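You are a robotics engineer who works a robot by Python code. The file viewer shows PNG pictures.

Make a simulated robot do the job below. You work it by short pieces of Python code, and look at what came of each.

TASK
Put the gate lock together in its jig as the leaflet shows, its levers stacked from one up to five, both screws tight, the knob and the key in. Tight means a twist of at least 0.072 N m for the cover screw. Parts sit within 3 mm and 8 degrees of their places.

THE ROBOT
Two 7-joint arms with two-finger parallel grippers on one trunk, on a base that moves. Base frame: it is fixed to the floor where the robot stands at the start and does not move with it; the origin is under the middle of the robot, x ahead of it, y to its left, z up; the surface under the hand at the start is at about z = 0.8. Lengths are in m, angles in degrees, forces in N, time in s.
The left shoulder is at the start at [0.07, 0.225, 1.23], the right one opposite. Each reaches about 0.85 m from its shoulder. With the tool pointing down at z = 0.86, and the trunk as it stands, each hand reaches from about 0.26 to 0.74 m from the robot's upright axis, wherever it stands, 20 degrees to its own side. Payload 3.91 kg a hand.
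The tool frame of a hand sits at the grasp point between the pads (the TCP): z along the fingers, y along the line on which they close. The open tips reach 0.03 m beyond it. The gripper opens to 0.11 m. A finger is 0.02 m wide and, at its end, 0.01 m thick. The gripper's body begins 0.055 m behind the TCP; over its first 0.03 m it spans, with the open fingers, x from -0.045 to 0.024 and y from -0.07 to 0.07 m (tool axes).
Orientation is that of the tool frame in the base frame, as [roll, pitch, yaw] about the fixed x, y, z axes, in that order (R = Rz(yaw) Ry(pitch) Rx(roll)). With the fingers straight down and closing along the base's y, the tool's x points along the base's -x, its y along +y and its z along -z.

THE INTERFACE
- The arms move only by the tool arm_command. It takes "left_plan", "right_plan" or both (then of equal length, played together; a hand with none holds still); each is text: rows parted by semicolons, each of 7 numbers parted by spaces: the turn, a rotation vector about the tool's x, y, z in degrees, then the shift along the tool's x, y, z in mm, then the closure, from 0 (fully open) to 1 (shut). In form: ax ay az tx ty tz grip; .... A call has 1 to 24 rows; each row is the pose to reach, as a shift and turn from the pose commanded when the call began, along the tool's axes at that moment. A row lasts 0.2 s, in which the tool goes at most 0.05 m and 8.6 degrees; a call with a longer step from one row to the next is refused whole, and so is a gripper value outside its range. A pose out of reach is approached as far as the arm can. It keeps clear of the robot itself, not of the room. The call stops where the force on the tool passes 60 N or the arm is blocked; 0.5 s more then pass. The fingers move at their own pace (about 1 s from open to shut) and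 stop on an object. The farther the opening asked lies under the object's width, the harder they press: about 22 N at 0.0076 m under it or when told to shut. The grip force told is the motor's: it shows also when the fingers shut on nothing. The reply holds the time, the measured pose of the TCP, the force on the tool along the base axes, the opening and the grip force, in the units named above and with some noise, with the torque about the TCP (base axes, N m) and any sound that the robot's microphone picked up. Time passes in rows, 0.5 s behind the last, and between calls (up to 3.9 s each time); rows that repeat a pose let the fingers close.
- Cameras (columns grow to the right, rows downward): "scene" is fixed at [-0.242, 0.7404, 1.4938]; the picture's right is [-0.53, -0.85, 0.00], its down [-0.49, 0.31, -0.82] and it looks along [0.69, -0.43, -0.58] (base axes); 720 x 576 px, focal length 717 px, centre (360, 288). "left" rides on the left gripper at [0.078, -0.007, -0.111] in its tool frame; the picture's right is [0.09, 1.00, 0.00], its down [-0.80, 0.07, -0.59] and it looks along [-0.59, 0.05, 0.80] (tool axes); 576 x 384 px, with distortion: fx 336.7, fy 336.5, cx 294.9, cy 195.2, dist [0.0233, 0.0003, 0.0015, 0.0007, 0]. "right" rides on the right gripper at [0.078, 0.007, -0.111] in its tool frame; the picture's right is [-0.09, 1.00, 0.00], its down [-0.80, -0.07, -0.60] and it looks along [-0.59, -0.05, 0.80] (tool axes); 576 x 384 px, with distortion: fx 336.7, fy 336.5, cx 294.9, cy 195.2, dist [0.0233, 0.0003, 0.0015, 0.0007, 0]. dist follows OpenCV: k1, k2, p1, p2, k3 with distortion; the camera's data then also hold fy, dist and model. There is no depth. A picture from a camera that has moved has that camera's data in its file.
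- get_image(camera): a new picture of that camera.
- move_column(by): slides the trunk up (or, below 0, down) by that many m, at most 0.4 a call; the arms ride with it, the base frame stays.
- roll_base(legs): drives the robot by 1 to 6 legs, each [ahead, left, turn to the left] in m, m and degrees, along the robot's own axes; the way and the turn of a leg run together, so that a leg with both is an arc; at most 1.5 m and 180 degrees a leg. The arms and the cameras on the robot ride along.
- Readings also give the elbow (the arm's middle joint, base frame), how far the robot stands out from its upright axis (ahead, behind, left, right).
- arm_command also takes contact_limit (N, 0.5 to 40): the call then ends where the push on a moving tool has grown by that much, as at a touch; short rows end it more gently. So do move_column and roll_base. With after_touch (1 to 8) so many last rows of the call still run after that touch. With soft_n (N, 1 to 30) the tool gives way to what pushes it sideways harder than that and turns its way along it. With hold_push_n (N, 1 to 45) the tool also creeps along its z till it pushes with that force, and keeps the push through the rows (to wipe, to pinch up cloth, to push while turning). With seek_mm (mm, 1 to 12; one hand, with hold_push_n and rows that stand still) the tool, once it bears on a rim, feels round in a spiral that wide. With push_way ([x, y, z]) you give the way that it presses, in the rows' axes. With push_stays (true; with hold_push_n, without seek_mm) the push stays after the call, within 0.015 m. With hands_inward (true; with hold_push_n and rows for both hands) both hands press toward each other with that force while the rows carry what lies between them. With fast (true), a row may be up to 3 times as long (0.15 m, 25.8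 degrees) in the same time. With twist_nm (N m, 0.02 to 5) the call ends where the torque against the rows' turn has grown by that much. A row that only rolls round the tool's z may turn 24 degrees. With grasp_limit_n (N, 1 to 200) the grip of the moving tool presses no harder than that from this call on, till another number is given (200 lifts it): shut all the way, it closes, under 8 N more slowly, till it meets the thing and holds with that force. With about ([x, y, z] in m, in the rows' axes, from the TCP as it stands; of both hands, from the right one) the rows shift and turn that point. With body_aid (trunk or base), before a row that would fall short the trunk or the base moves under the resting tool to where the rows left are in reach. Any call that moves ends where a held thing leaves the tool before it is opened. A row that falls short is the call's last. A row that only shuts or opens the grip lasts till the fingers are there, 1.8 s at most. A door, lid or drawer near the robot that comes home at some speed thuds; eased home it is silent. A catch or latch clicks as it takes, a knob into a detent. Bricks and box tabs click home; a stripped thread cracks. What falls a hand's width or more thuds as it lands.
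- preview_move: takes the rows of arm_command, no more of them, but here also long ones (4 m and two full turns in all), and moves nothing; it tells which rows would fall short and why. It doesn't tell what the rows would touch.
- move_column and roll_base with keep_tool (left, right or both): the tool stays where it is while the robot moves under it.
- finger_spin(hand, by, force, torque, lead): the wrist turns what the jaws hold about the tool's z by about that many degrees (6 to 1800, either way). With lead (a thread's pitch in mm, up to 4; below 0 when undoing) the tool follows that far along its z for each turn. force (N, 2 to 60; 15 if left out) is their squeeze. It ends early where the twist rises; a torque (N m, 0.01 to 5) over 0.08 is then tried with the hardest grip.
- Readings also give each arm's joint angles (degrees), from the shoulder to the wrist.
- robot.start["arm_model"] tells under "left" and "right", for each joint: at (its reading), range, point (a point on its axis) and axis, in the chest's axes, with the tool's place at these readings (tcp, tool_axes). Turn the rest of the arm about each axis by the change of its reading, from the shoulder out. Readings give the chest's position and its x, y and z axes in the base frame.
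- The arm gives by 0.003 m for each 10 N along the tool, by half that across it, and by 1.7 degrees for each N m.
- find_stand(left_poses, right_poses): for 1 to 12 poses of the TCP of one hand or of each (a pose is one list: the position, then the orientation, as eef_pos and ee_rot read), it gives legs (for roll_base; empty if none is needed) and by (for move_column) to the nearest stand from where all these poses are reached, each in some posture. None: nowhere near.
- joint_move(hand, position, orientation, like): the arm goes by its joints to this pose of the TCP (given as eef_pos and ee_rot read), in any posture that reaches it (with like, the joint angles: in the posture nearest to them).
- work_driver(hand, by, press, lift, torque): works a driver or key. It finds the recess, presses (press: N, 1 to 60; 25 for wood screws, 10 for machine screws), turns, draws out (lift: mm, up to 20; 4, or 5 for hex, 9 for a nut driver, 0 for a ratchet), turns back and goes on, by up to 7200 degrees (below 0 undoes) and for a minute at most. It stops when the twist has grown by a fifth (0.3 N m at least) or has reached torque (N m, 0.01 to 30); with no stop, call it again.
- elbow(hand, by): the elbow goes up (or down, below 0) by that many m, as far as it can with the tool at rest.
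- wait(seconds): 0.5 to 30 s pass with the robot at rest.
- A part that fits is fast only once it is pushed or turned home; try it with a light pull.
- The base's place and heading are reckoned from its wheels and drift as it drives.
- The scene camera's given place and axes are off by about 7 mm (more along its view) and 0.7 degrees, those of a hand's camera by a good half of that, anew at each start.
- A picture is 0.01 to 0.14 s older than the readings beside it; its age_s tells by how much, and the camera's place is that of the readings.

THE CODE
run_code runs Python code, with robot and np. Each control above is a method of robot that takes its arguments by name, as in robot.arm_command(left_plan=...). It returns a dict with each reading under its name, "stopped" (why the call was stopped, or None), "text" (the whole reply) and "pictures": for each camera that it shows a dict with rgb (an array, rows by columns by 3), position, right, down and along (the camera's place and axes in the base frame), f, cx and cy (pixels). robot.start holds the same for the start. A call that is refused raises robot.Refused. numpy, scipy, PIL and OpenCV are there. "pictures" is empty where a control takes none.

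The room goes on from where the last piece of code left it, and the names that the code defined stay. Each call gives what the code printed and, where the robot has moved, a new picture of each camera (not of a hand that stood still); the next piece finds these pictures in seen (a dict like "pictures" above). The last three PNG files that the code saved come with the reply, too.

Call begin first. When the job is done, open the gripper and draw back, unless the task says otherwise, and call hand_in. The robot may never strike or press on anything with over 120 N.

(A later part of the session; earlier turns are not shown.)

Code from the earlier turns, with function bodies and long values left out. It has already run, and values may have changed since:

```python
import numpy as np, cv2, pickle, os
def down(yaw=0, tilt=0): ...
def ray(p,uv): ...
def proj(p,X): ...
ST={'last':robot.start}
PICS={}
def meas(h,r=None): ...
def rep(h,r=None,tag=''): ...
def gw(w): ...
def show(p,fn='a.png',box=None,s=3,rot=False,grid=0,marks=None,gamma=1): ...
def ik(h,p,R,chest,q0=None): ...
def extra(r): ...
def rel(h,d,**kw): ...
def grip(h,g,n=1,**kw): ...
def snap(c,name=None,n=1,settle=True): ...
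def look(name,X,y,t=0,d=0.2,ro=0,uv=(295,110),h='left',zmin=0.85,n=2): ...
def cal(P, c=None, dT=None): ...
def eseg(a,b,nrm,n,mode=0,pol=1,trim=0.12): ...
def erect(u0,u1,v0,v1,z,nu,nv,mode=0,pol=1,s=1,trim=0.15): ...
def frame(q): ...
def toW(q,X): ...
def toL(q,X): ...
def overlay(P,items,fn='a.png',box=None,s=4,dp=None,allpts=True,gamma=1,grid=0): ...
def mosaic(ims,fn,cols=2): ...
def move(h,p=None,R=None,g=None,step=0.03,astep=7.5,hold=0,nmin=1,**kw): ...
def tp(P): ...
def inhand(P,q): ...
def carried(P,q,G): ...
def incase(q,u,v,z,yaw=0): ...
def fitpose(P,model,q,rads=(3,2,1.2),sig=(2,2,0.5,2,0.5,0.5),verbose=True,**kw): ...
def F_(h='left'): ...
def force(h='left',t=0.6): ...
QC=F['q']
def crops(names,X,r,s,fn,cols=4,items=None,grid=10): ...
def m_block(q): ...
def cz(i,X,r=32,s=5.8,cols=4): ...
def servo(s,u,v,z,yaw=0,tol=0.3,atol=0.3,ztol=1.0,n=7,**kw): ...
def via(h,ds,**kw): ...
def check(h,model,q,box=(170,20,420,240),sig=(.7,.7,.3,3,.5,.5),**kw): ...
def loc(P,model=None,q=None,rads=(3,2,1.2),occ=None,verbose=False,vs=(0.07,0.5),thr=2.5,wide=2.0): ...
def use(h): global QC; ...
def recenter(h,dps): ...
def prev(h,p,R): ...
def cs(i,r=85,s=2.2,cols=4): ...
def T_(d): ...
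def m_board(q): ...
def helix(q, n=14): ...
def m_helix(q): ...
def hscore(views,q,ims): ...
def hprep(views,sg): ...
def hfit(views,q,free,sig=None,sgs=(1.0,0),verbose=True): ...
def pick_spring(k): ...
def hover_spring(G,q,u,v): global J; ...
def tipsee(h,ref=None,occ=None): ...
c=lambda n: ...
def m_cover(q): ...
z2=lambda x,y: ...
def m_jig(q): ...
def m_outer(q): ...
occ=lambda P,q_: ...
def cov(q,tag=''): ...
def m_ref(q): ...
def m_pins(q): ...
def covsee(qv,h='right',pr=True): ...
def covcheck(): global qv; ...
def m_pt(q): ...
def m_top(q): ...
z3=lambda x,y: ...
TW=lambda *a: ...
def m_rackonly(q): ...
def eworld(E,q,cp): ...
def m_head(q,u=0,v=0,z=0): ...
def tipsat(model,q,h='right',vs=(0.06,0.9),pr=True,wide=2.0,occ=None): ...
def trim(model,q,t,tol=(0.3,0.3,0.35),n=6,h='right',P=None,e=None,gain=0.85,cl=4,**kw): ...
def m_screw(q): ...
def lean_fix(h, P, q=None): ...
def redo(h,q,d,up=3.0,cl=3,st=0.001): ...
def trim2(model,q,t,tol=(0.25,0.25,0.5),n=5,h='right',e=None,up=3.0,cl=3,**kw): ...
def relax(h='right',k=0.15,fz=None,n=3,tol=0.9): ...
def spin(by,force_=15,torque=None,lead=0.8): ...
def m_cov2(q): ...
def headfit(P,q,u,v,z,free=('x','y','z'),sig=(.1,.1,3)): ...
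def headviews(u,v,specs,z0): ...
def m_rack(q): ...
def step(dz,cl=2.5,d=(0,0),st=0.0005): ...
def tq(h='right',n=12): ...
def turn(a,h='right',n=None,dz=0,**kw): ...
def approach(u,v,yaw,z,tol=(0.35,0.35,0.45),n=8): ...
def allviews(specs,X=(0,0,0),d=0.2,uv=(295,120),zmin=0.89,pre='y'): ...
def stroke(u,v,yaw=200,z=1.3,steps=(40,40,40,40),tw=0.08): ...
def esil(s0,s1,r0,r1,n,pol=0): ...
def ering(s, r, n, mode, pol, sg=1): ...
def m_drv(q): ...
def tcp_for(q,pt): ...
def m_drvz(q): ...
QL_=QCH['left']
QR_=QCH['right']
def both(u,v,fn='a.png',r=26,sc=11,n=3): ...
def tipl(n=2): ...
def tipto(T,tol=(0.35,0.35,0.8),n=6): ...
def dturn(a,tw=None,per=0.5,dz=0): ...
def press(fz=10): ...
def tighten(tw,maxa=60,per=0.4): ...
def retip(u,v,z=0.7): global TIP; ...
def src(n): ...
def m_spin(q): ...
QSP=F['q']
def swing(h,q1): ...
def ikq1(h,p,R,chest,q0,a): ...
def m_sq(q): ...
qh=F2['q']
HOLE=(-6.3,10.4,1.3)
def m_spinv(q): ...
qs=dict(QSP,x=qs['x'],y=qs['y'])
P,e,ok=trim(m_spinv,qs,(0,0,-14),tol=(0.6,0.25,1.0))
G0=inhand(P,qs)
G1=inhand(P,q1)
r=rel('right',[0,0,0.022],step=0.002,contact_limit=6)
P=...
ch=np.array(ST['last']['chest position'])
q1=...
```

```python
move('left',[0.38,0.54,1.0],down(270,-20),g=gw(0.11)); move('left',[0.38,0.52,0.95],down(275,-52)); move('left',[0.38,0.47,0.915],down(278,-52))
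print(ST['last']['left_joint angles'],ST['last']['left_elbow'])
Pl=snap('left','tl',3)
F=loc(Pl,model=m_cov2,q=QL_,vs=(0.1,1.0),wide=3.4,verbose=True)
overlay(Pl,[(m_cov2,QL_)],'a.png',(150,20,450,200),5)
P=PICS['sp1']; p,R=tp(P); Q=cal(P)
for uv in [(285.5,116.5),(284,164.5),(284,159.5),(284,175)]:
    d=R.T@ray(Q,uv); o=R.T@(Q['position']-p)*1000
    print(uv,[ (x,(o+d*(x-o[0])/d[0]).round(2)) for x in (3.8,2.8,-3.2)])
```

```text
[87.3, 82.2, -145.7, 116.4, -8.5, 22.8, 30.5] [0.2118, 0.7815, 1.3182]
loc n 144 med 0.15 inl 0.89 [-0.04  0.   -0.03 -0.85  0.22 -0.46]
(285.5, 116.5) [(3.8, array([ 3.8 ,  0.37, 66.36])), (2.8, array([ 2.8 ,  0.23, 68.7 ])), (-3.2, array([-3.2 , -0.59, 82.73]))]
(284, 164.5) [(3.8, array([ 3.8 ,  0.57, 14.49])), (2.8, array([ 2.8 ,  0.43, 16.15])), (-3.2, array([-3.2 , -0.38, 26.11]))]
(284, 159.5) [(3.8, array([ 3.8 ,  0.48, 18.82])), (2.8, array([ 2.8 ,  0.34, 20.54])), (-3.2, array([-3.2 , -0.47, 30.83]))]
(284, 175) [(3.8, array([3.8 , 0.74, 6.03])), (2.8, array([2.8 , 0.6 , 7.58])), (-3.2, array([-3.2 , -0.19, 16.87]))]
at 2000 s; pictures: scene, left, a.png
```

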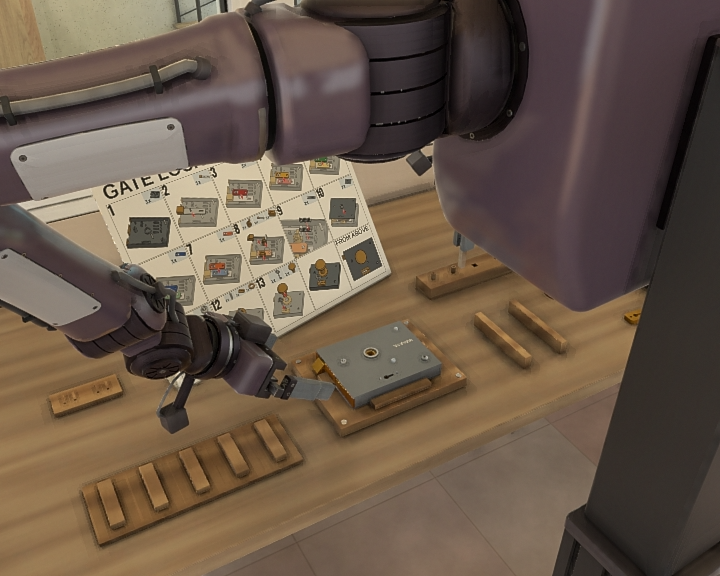

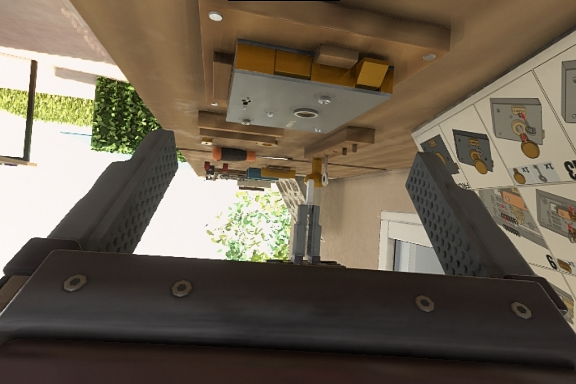

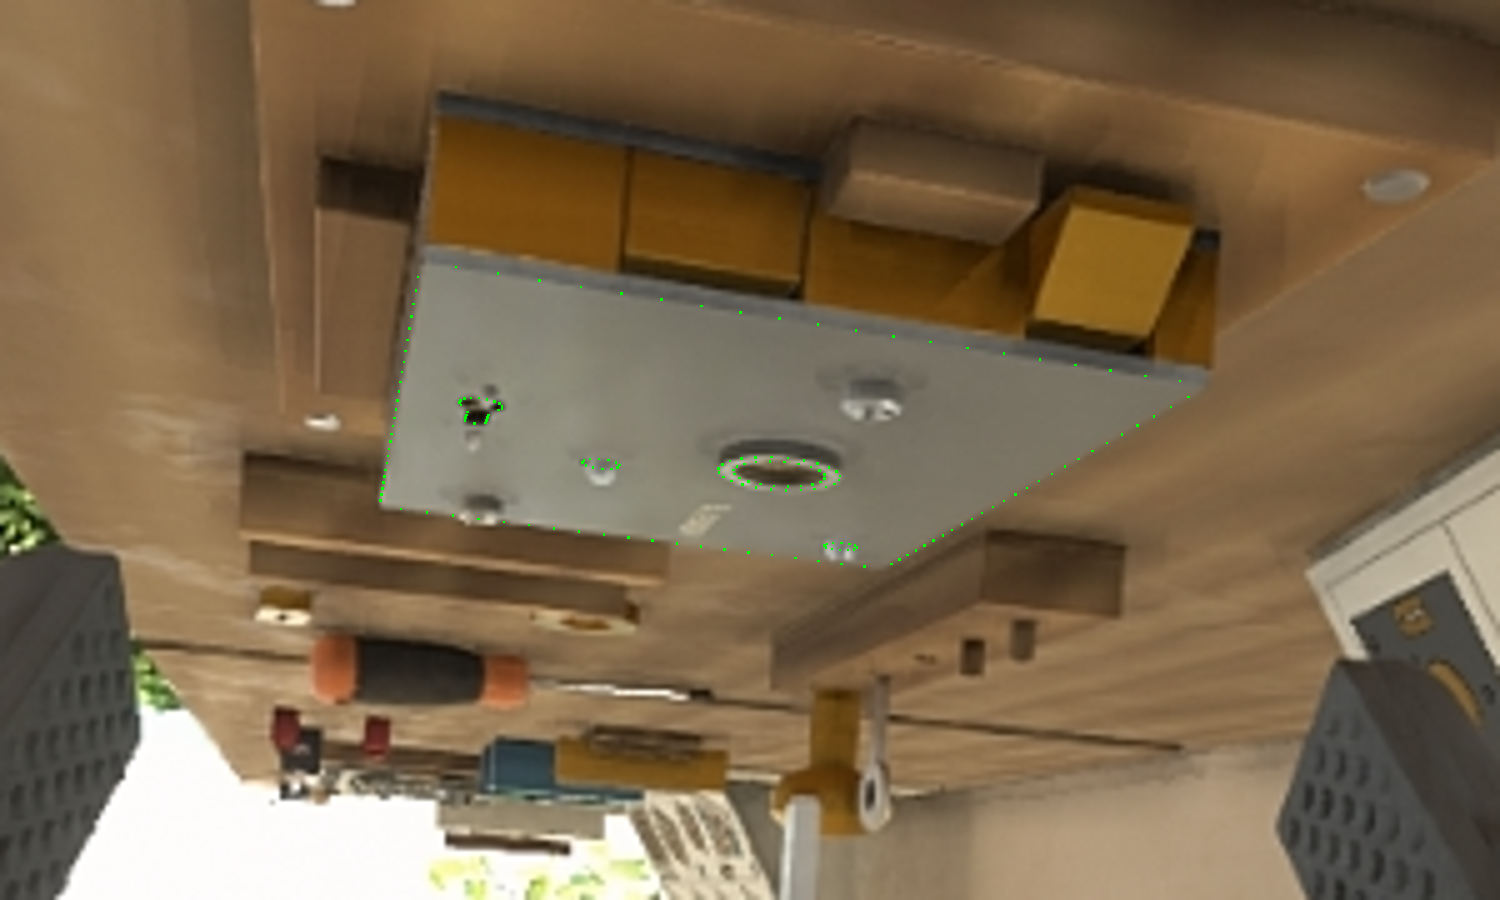

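```python
ocQ=frame(QC)
def hover(u,v,zt,yaw,tip):
    R=down(QC['yaw']+yaw); return toW(QC,[u,v,zt])-R@np.array(tip)/1000,R
TS=np.array([-0.2,0,69.])
p,R=hover(HOLE[0],HOLE[1],25,180+HOLE[2],TS); print(p,prev('right',p,R))
move('right',[0.42,0.25,0.96],R); move('right',p+[0,0,0.02],R); move('right',*hover(HOLE[0],HOLE[1],10,180+HOLE[2],TS),step=0.008,contact_limit=4)
def sqsil(P,q,b,z0,z1,n=12):
    cp=toL(q,cal(P)['position']); cs=[(su*b,sv*b) for su in(-1,1) for sv in(-1,1)]
    a=[np.cross(np.r_[-cp[:2],0],np.r_[np.array(c_)-cp[:2],0])[2]/np.linalg.norm(np.array(c_)-cp[:2]) for c_ in cs]
    t=np.array([cp[1],-cp[0]])/np.hypot(*cp[:2])
    return np.vstack([eseg((*cs[i],z0),(*cs[i],z1),(*(t*np.sign(np.dot(t,cs[i]))),0),n,1,0,.02) for i in (np.argmin(a),np.argmax(a))])
def two(n=3,ref=None,occ=None,occl=None):
    ref=ref or m_cov2
    Pr=snap('right','tr',n); Pl=snap('left','tl',n,settle=False)
    Fr=loc(Pr,model=ref,q=QR_,vs=(0.07,0.6),occ=occ); Fl=loc(Pl,model=ref,q=QL_,vs=(0.07,0.7),occ=occl,wide=2.7)
    return Pr,Pl
def L2R(P):
    # the left picture, re-expressed in the right hand's frame of the cover
    Q=dict(cal(P)); ol,Rl=frame(QL_); o,Rr=frame(QR_); M=Rr@Rl.T
    Q['position']=o+M@(Q['position']-ol)
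    for k in ('right','down','along'): Q[k]=M@Q[k]
    for k in ('hand','dp','fu'): Q.pop(k,None)
    Q['_src']=P; return Q
Pr,Pl=two(); pt,Rt=tp(Pr); t=toL(QC,pt+Rt@TS/1000); print(t,F_('right'))
ql=dict(QL_); o=toW(QL_,t)*1000; ql.update(x=float(o[0]),y=float(o[1]),z=float(o[2]),yaw=float(QL_['yaw']+HOLE[2]),rx=0.,ry=0.)
E=sqsil(Pl,ql,4,3,36)
a,b=proj(cal(Pl),toW(QL_,[t[0],t[1],t[2]+15]))
overlay(Pl,[(m_cov2,QL_),(lambda q:np.vstack([E,erect(-3,3,-3,3,0,3,3,1)]),ql)],'a.png',(a-50,b-50,a+50,b+50),10)
qr=incase({},*t,HOLE[2]); E2=sqsil(Pr,qr,4,3,36)
overlay(Pr,[(m_cov2,QC),(lambda q:np.vstack([E2,erect(-4,4,-4,4,2.5,3,3,1)]),qr),(m_sq,qh)],'b.png',(235,60,335,160),10)
```

```text
[0.4138 0.3205 0.9313] every row is in reach
[-6.1617 11.0942  9.4278] [ 0.5  0.4 -0.1]
at 2008 s; pictures: scene, right, a.png, b.png
```

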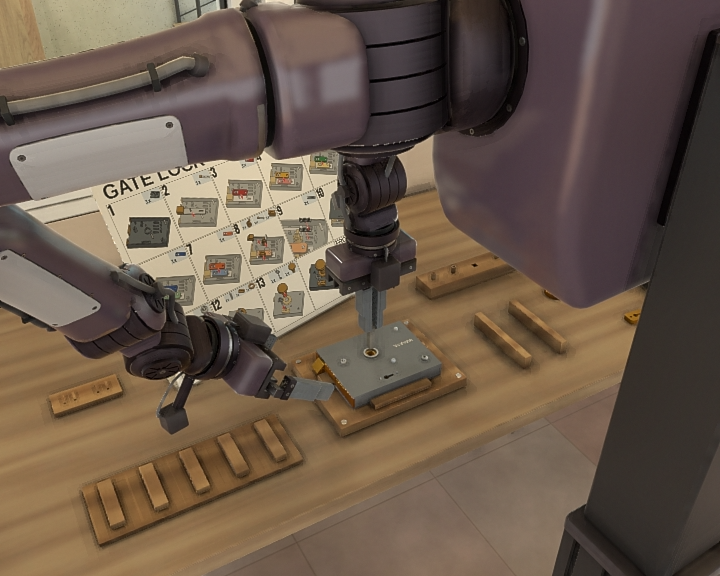

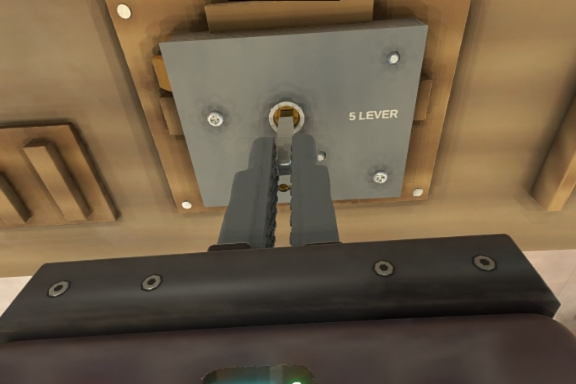

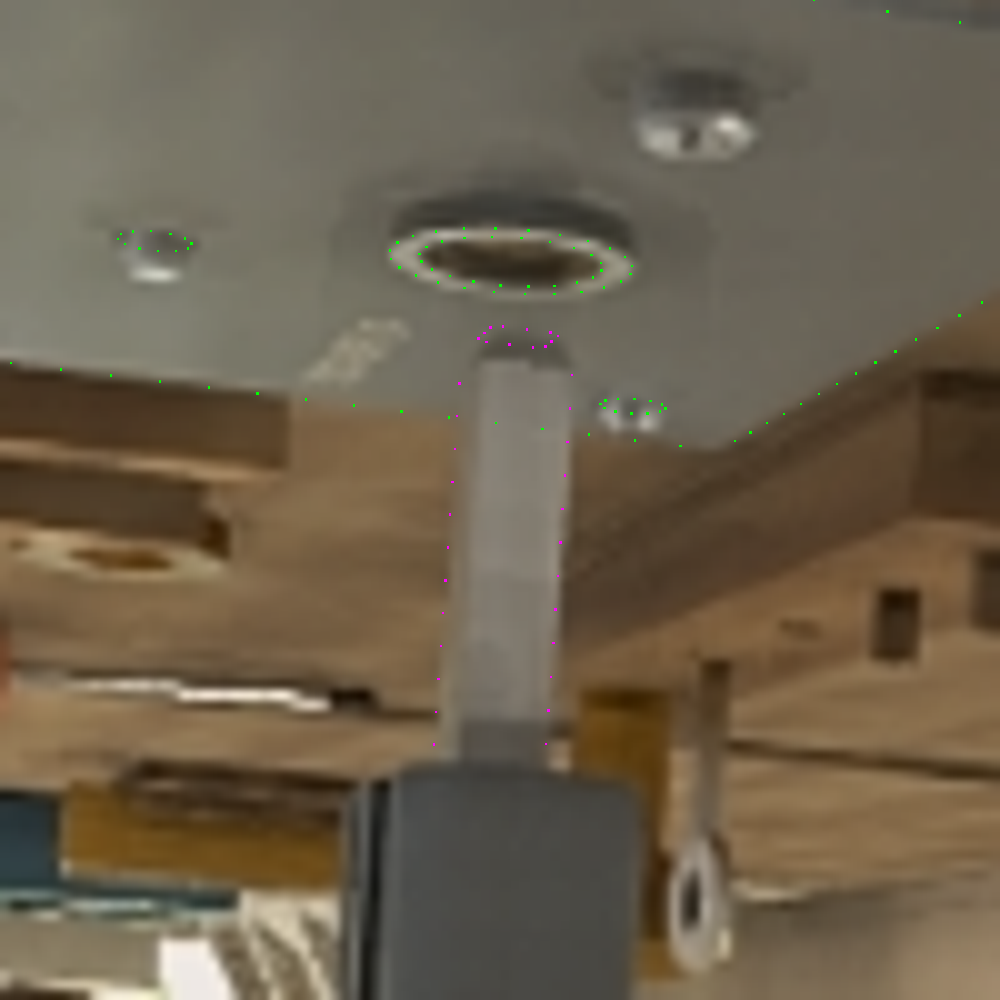

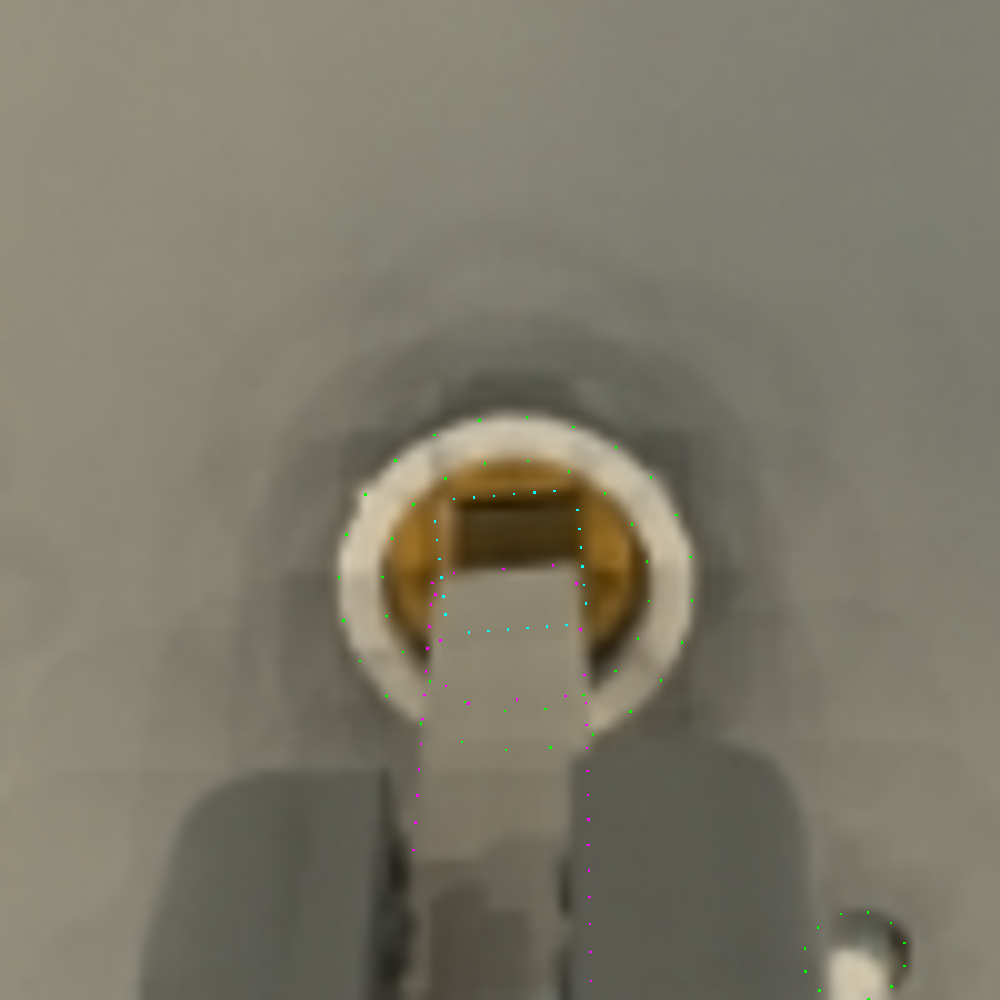

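```python
REF=dict(model=m_cov2,occ=None)
def ptat(T,n=2):
    P=snap('right','tr',n); F=loc(P,model=REF['model'],q=QC,vs=(0.07,0.6),occ=REF['occ']); p,R=tp(P); t=toL(QC,p+R@np.array(T)/1000)
    print('  pt',t.round(2),'yaw %.2f'%((np.degrees(np.arctan2(-R[0,1],R[1,1]))-QC['yaw'])%360),'lean',((frame(QC)[1].T@R[:,2])[:2]*57.3).round(2),'n',len(F['res']),'%.2f'%np.mean(F['res']<.5),F_('right')); return t
def ptto(T,tg,tol=(0.3,0.3,0.7),n=7,cl=3,t=None):
    if t is None: t=ptat(T)
    for i in range(n):
        d=np.array(tg)-t
        if (np.abs(d)<tol).all(): return t,True
        d=np.where(np.abs(d)<np.array(tol)*0.5,0,d*(0.8 if i else 1))
        r=rel('right',frame(QC)[1]@d/1000,step=0.002,hold=1,contact_limit=cl); t=ptat(T)
        if r['stopped']: print('stopped'); return t,False
    return t,bool((np.abs(np.array(tg)-t)<tol).all())
def sink(dz,T,cl=2.5,st=0.0005,d=(0,0)):
    r=rel('right',frame(QC)[1]@np.array([d[0],d[1],dz])/1000,step=st,contact_limit=cl,hold=1)
    print('stop' if r['stopped'] else 'free',[l for l in extra(r) if not l.startswith('stopped')],r['right_wrist_force']); return ptat(T),bool(r['stopped'])
t,ok=ptto(TS,(HOLE[0],HOLE[1],1.8),tol=(0.35,0.35,0.8))
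if ok:
    t,st=sink(-6,TS,cl=3)
Pr,Pl=two(); a,b=proj(cal(Pl),toW(QL_,[-6,10,12]))
mosaic([show(Pr,None,(235,60,335,160),7),show(Pl,None,(a-40,b-40,a+40,b+40),8.75,rot=True)],'a.png',2)
```

```text
pt [-6.19 11.01  9.39] yaw 181.48 lean [0.33 0.05] n 135 0.95 [-0.1  0.1  0.2]
  pt [-5.86 10.71  2.22] yaw 181.45 lean [ 0.3  -0.01] n 129 0.92 [-0.3  0.2 -0.9]
  pt [-6.47 10.23  1.37] yaw 181.47 lean [0.36 0.04] n 129 0.95 [-0.4  0.4 -0.1]
free [] [-0.1, 0.2, 0.6]
  pt [-6.47  9.97 -4.5 ] yaw 181.45 lean [ 0.35 -0.03] n 127 0.94 [-0.4  0.5  0.6]
at 2015 s; pictures: scene, right, a.png
```

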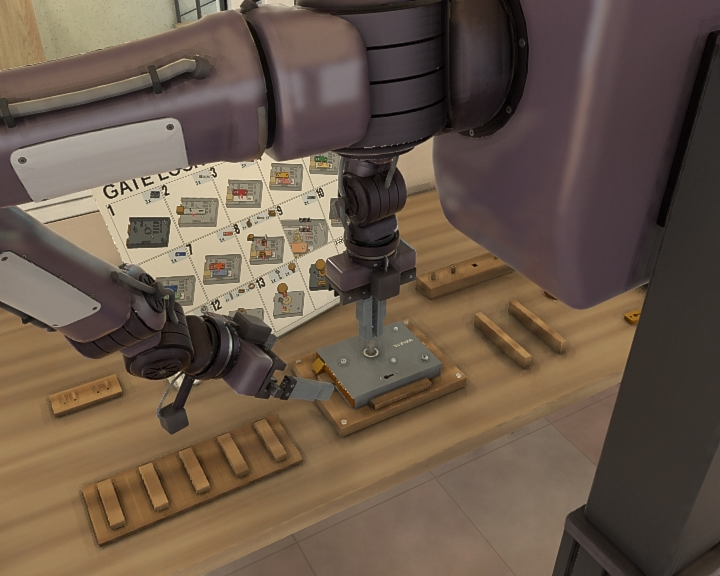

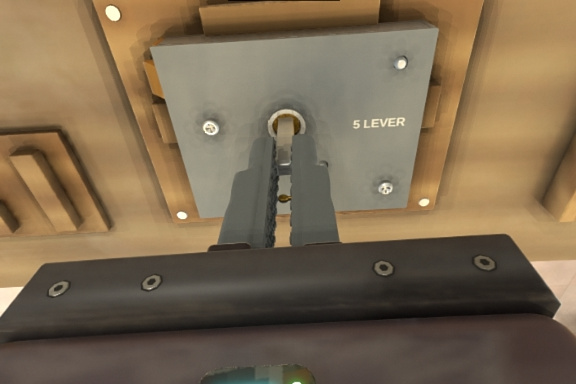

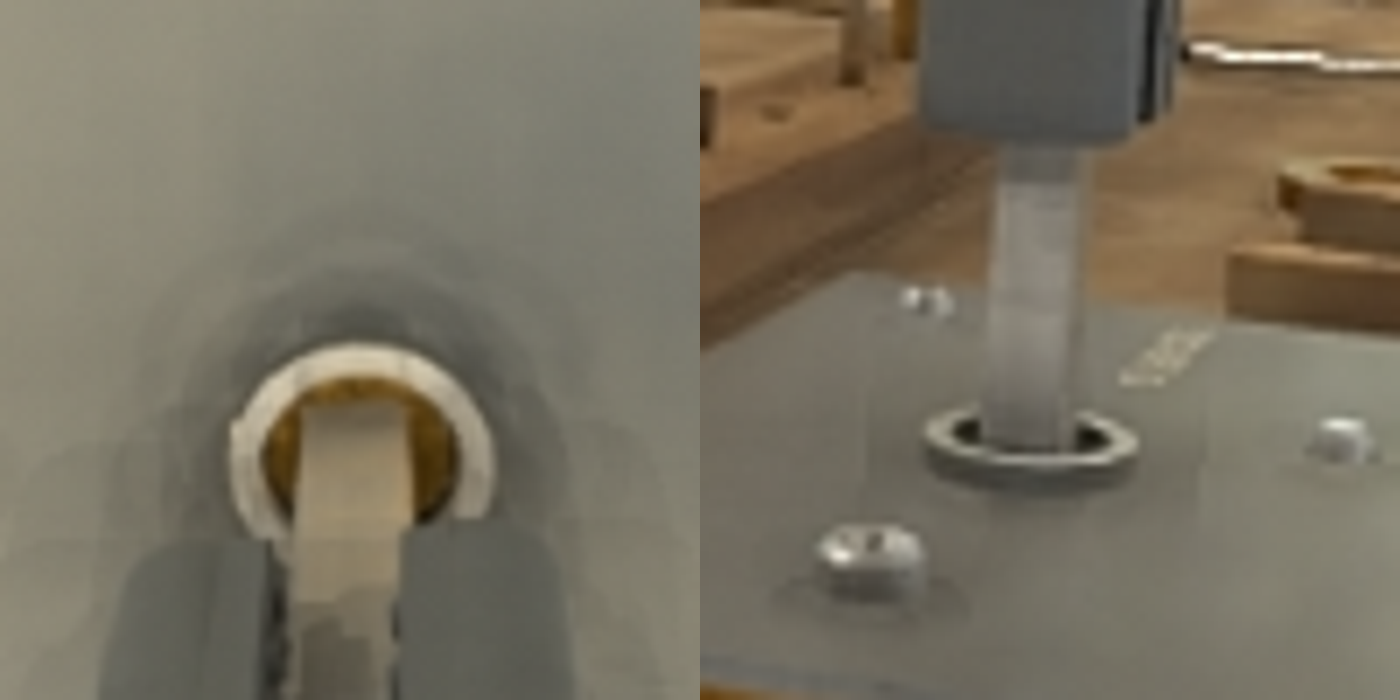

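```python
t,st=sink(-9,TS,cl=3.5,st=0.0008,d=(0.2,0.3))
if not st: t,st=sink(-9,TS,cl=3.5,st=0.0005,d=(np.clip(-6.2-t[0],-.4,.4),np.clip(10.3-t[1],-.4,.4)))
print(force('right',1))
Pr,Pl=two(); a,b=proj(cal(Pl),toW(QL_,[-6,10,12]))
mosaic([show(Pr,None,(235,80,335,180),7),show(Pl,None,(a-40,b-40,a+40,b+40),8.75,rot=True)],'a.png',2)
```

```text
free [] [0.4, 0.6, -0.7]
  pt [ -5.75  10.12 -13.77] yaw 181.46 lean [ 0.35 -0.04] n 113 0.93 [-0.3  0.9 -0.4]
stop [] [-0.3, 0.1, -1.1]
  pt [ -6.32  10.72 -19.51] yaw 181.46 lean [ 0.36 -0.04] n 109 0.91 [-0.7  0.8  0.8]
[ 0.2  0.7 -1.2]
at 2024 s; pictures: scene, right, a.png
```

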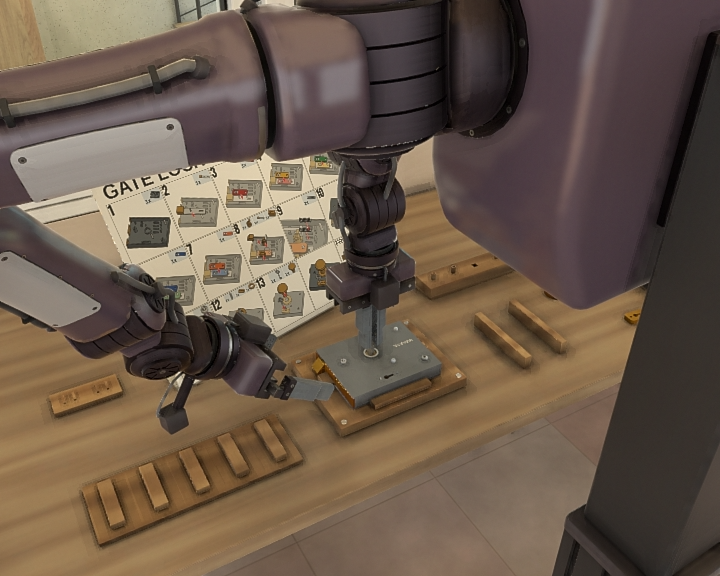

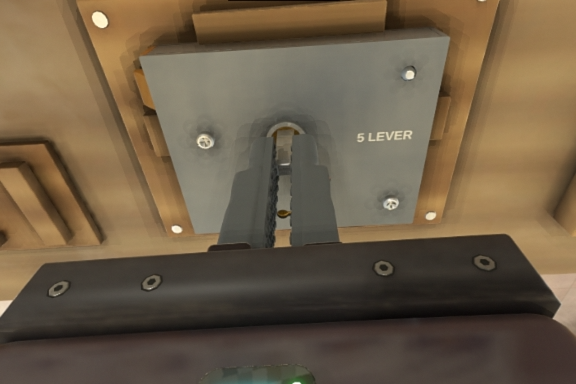

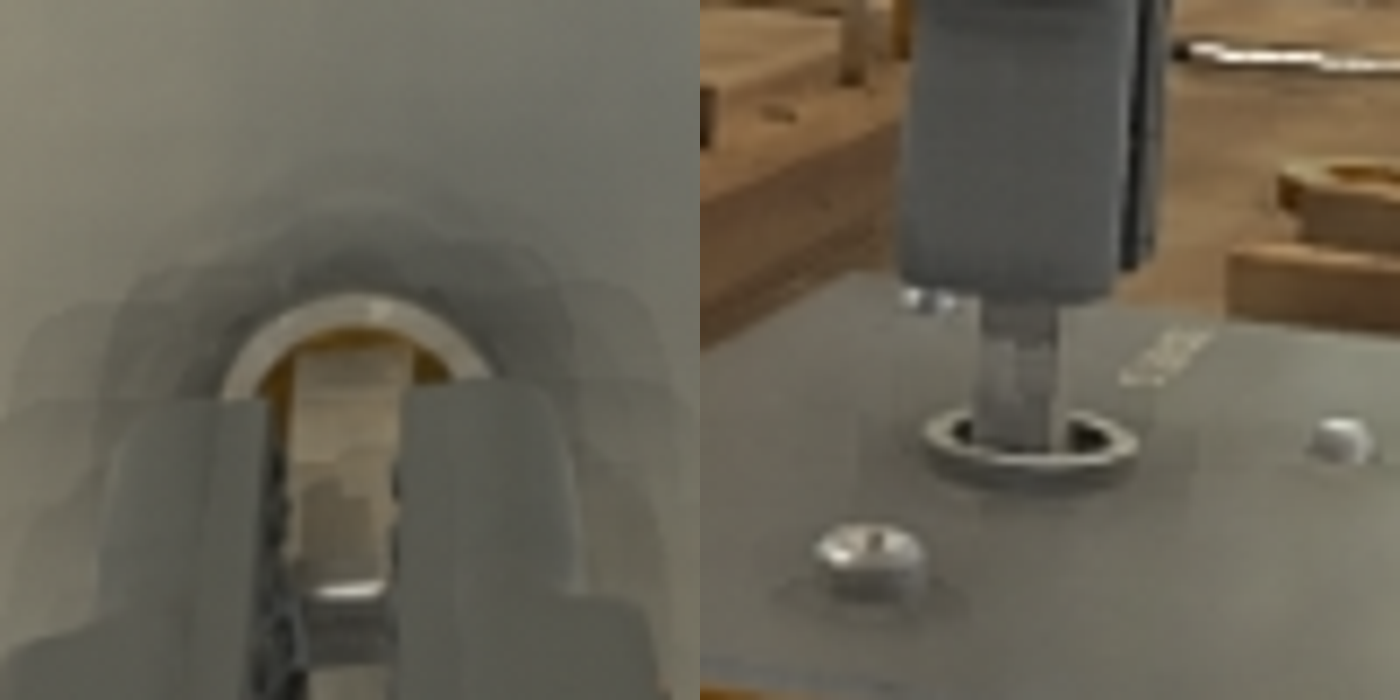

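```python
grip('right',gw(0.025)); rel('right',[0,0,0.03],step=0.006); rel('right',[0,0,0.04],step=0.02)
Pr,Pl=two(); a,b=proj(cal(Pl),toW(QL_,[-6,10,15]))
qsp=incase(QSP,-6.2,10.4,33.1,1.3); qsp={k:float(v) for k,v in qsp.items()}
mosaic([overlay(Pr,[(m_spin,qsp)],None,(235,40,335,140),7),show(Pl,None,(a-40,b-40,a+40,b+40),8.75,rot=True)],'b.png',2)
move('right',[0.38,0.05,0.97],down(180),g=gw(0.11))
Xe=[0.30,-0.105,0.805]
look('e0',Xe,180,15,0.19,h='right',zmin=0.85,n=3,uv=(290,100))
show(PICS['e0'],'a.png',(200,30,380,180),6,grid=10)
```

```text
e0 [ 0.2712 -0.1065  0.8816] [66.4, 104.0, -139.5, 128.0, -3.5, -29.3, -98.8] [0.0911, 0.2616, 1.354]
at 2035 s; pictures: scene, right, b.png, a.png
```

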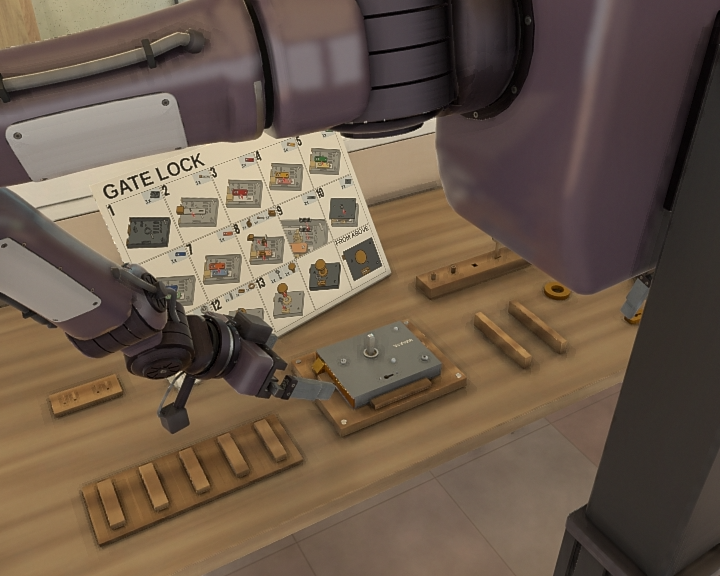

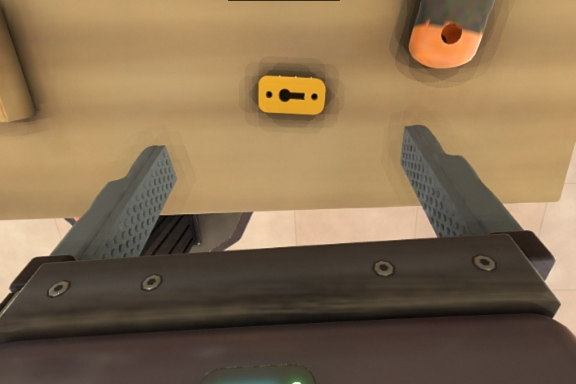

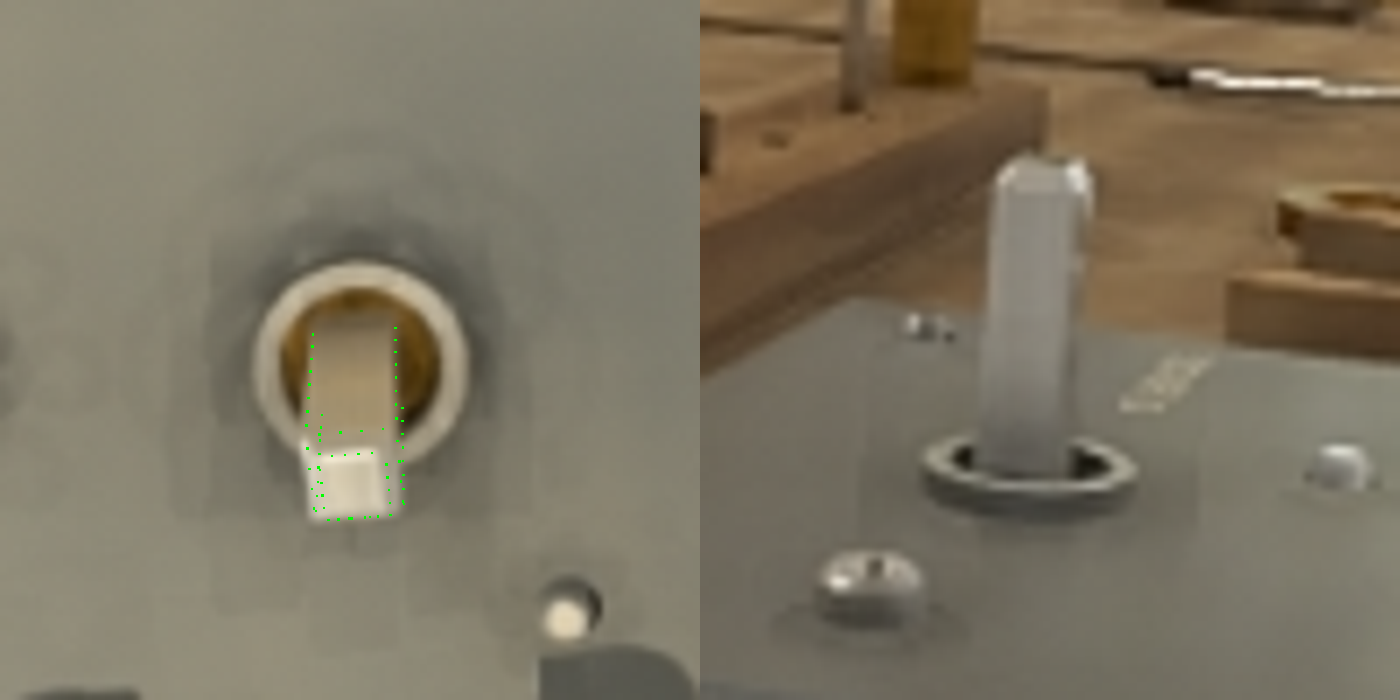

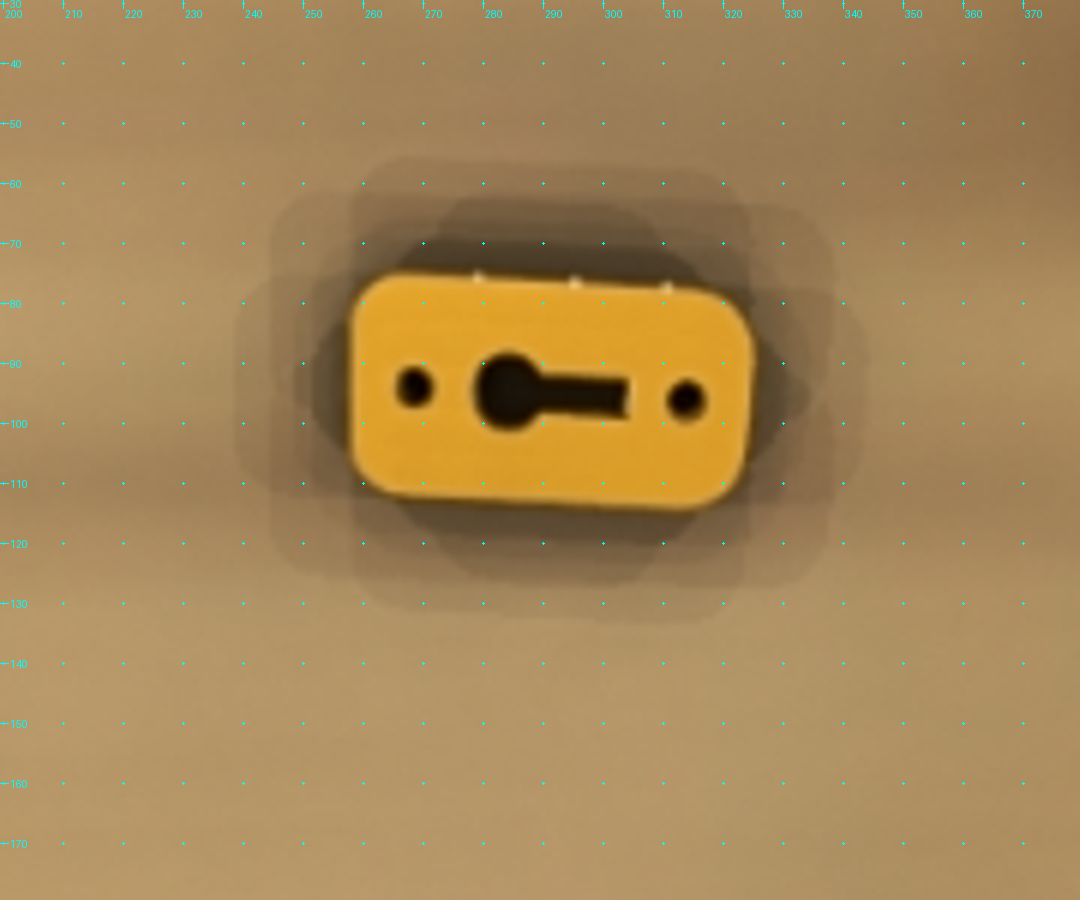

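```python
EV=['e0']
for i,(y,t) in enumerate([(180,-20),(135,-10),(90,-10),(225,-10),(270,-10),(315,-5)]):
    n='e%d'%(i+1)
    if look(n,Xe,y,t,0.17,h='right',zmin=0.845,n=3,uv=(290,100)) is not None: EV.append(n)
Xr=[0.41,-0.045,0.805]; RV=[]
move('right',[0.36,-0.07,0.92],down(270))
for i,(y,t) in enumerate([(270,-15),(225,0),(180,15),(135,-10),(90,-15)]):
    n='o%d'%i
    if look(n,Xr,y,t,0.18,h='right',zmin=0.855,n=3,uv=(290,100)) is not None: RV.append(n)
crops(EV,Xe,50,4.5,'a.png',cols=4,grid=0); crops(RV,Xr,50,4.5,'b.png',cols=3,grid=0)
```

```text
e1 [ 0.2988 -0.1056  0.8766] [65.2, 77.4, -113.2, 110.2, -63.7, -10.2, -59.3] [0.0922, 0.2613, 1.3586]
e2 [ 0.2924 -0.0983  0.8763] [58.9, 90.1, -112.1, 118.1, -44.9, -13.2, -26.2] [0.0922, 0.2613, 1.3586]
e3 [ 0.2994 -0.0948  0.8763] [56.5, 95.1, -112.5, 120.7, -34.7, -12.6, 12.9] [0.0925, 0.2604, 1.3521]
e4 [ 0.2933 -0.1126  0.8763] [52.7, 85.4, -104.3, 120.7, -54.7, -29.0, -105.6] [0.0926, 0.2605, 1.3521]
e5 [ 0.3006 -0.1152  0.8763] [49.9, 88.2, -104.8, 124.0, -45.5, -37.7, -154.6] [0.0925, 0.2605, 1.3521]
e6 right hand would fall short: row 1 (row 1: joint 1, 7 at its end (1 is at the shoulder); short by 0.003 m and 11.0 degrees; another posture of the arm reaches the last pose; with body_aid the robot looks for a place from which the rows are in reach)
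o0 [ 0.4111 -0.0449  0.8866] [57.7, 61.3, -96.2, 112.1, -74.6, -36.3, -128.5] [0.0927, 0.2634, 1.353]
o1 [ 0.3999 -0.0566  0.885 ] [50.7, 74.9, -90.0, 114.6, -58.0, -24.1, -102.5] [0.0927, 0.2627, 1.3526]
o2 [ 0.3803 -0.0461  0.8866] [39.2, 84.3, -92.2, 125.2, -27.8, -37.6, -71.7] [0.0926, 0.2627, 1.3526]
o3 [ 0.4056 -0.0421  0.8863] [48.1, 71.4, -83.6, 108.0, -63.4, -12.0, -14.3] [0.0919, 0.2609, 1.3559]
o4 [ 0.4089 -0.0451  0.8866] [40.2, 78.8, -79.7, 110.7, -49.1, -7.6, 22.8] [0.0917, 0.2608, 1.3559]
at 2061 s; pictures: scene, right, a.png, b.png
```

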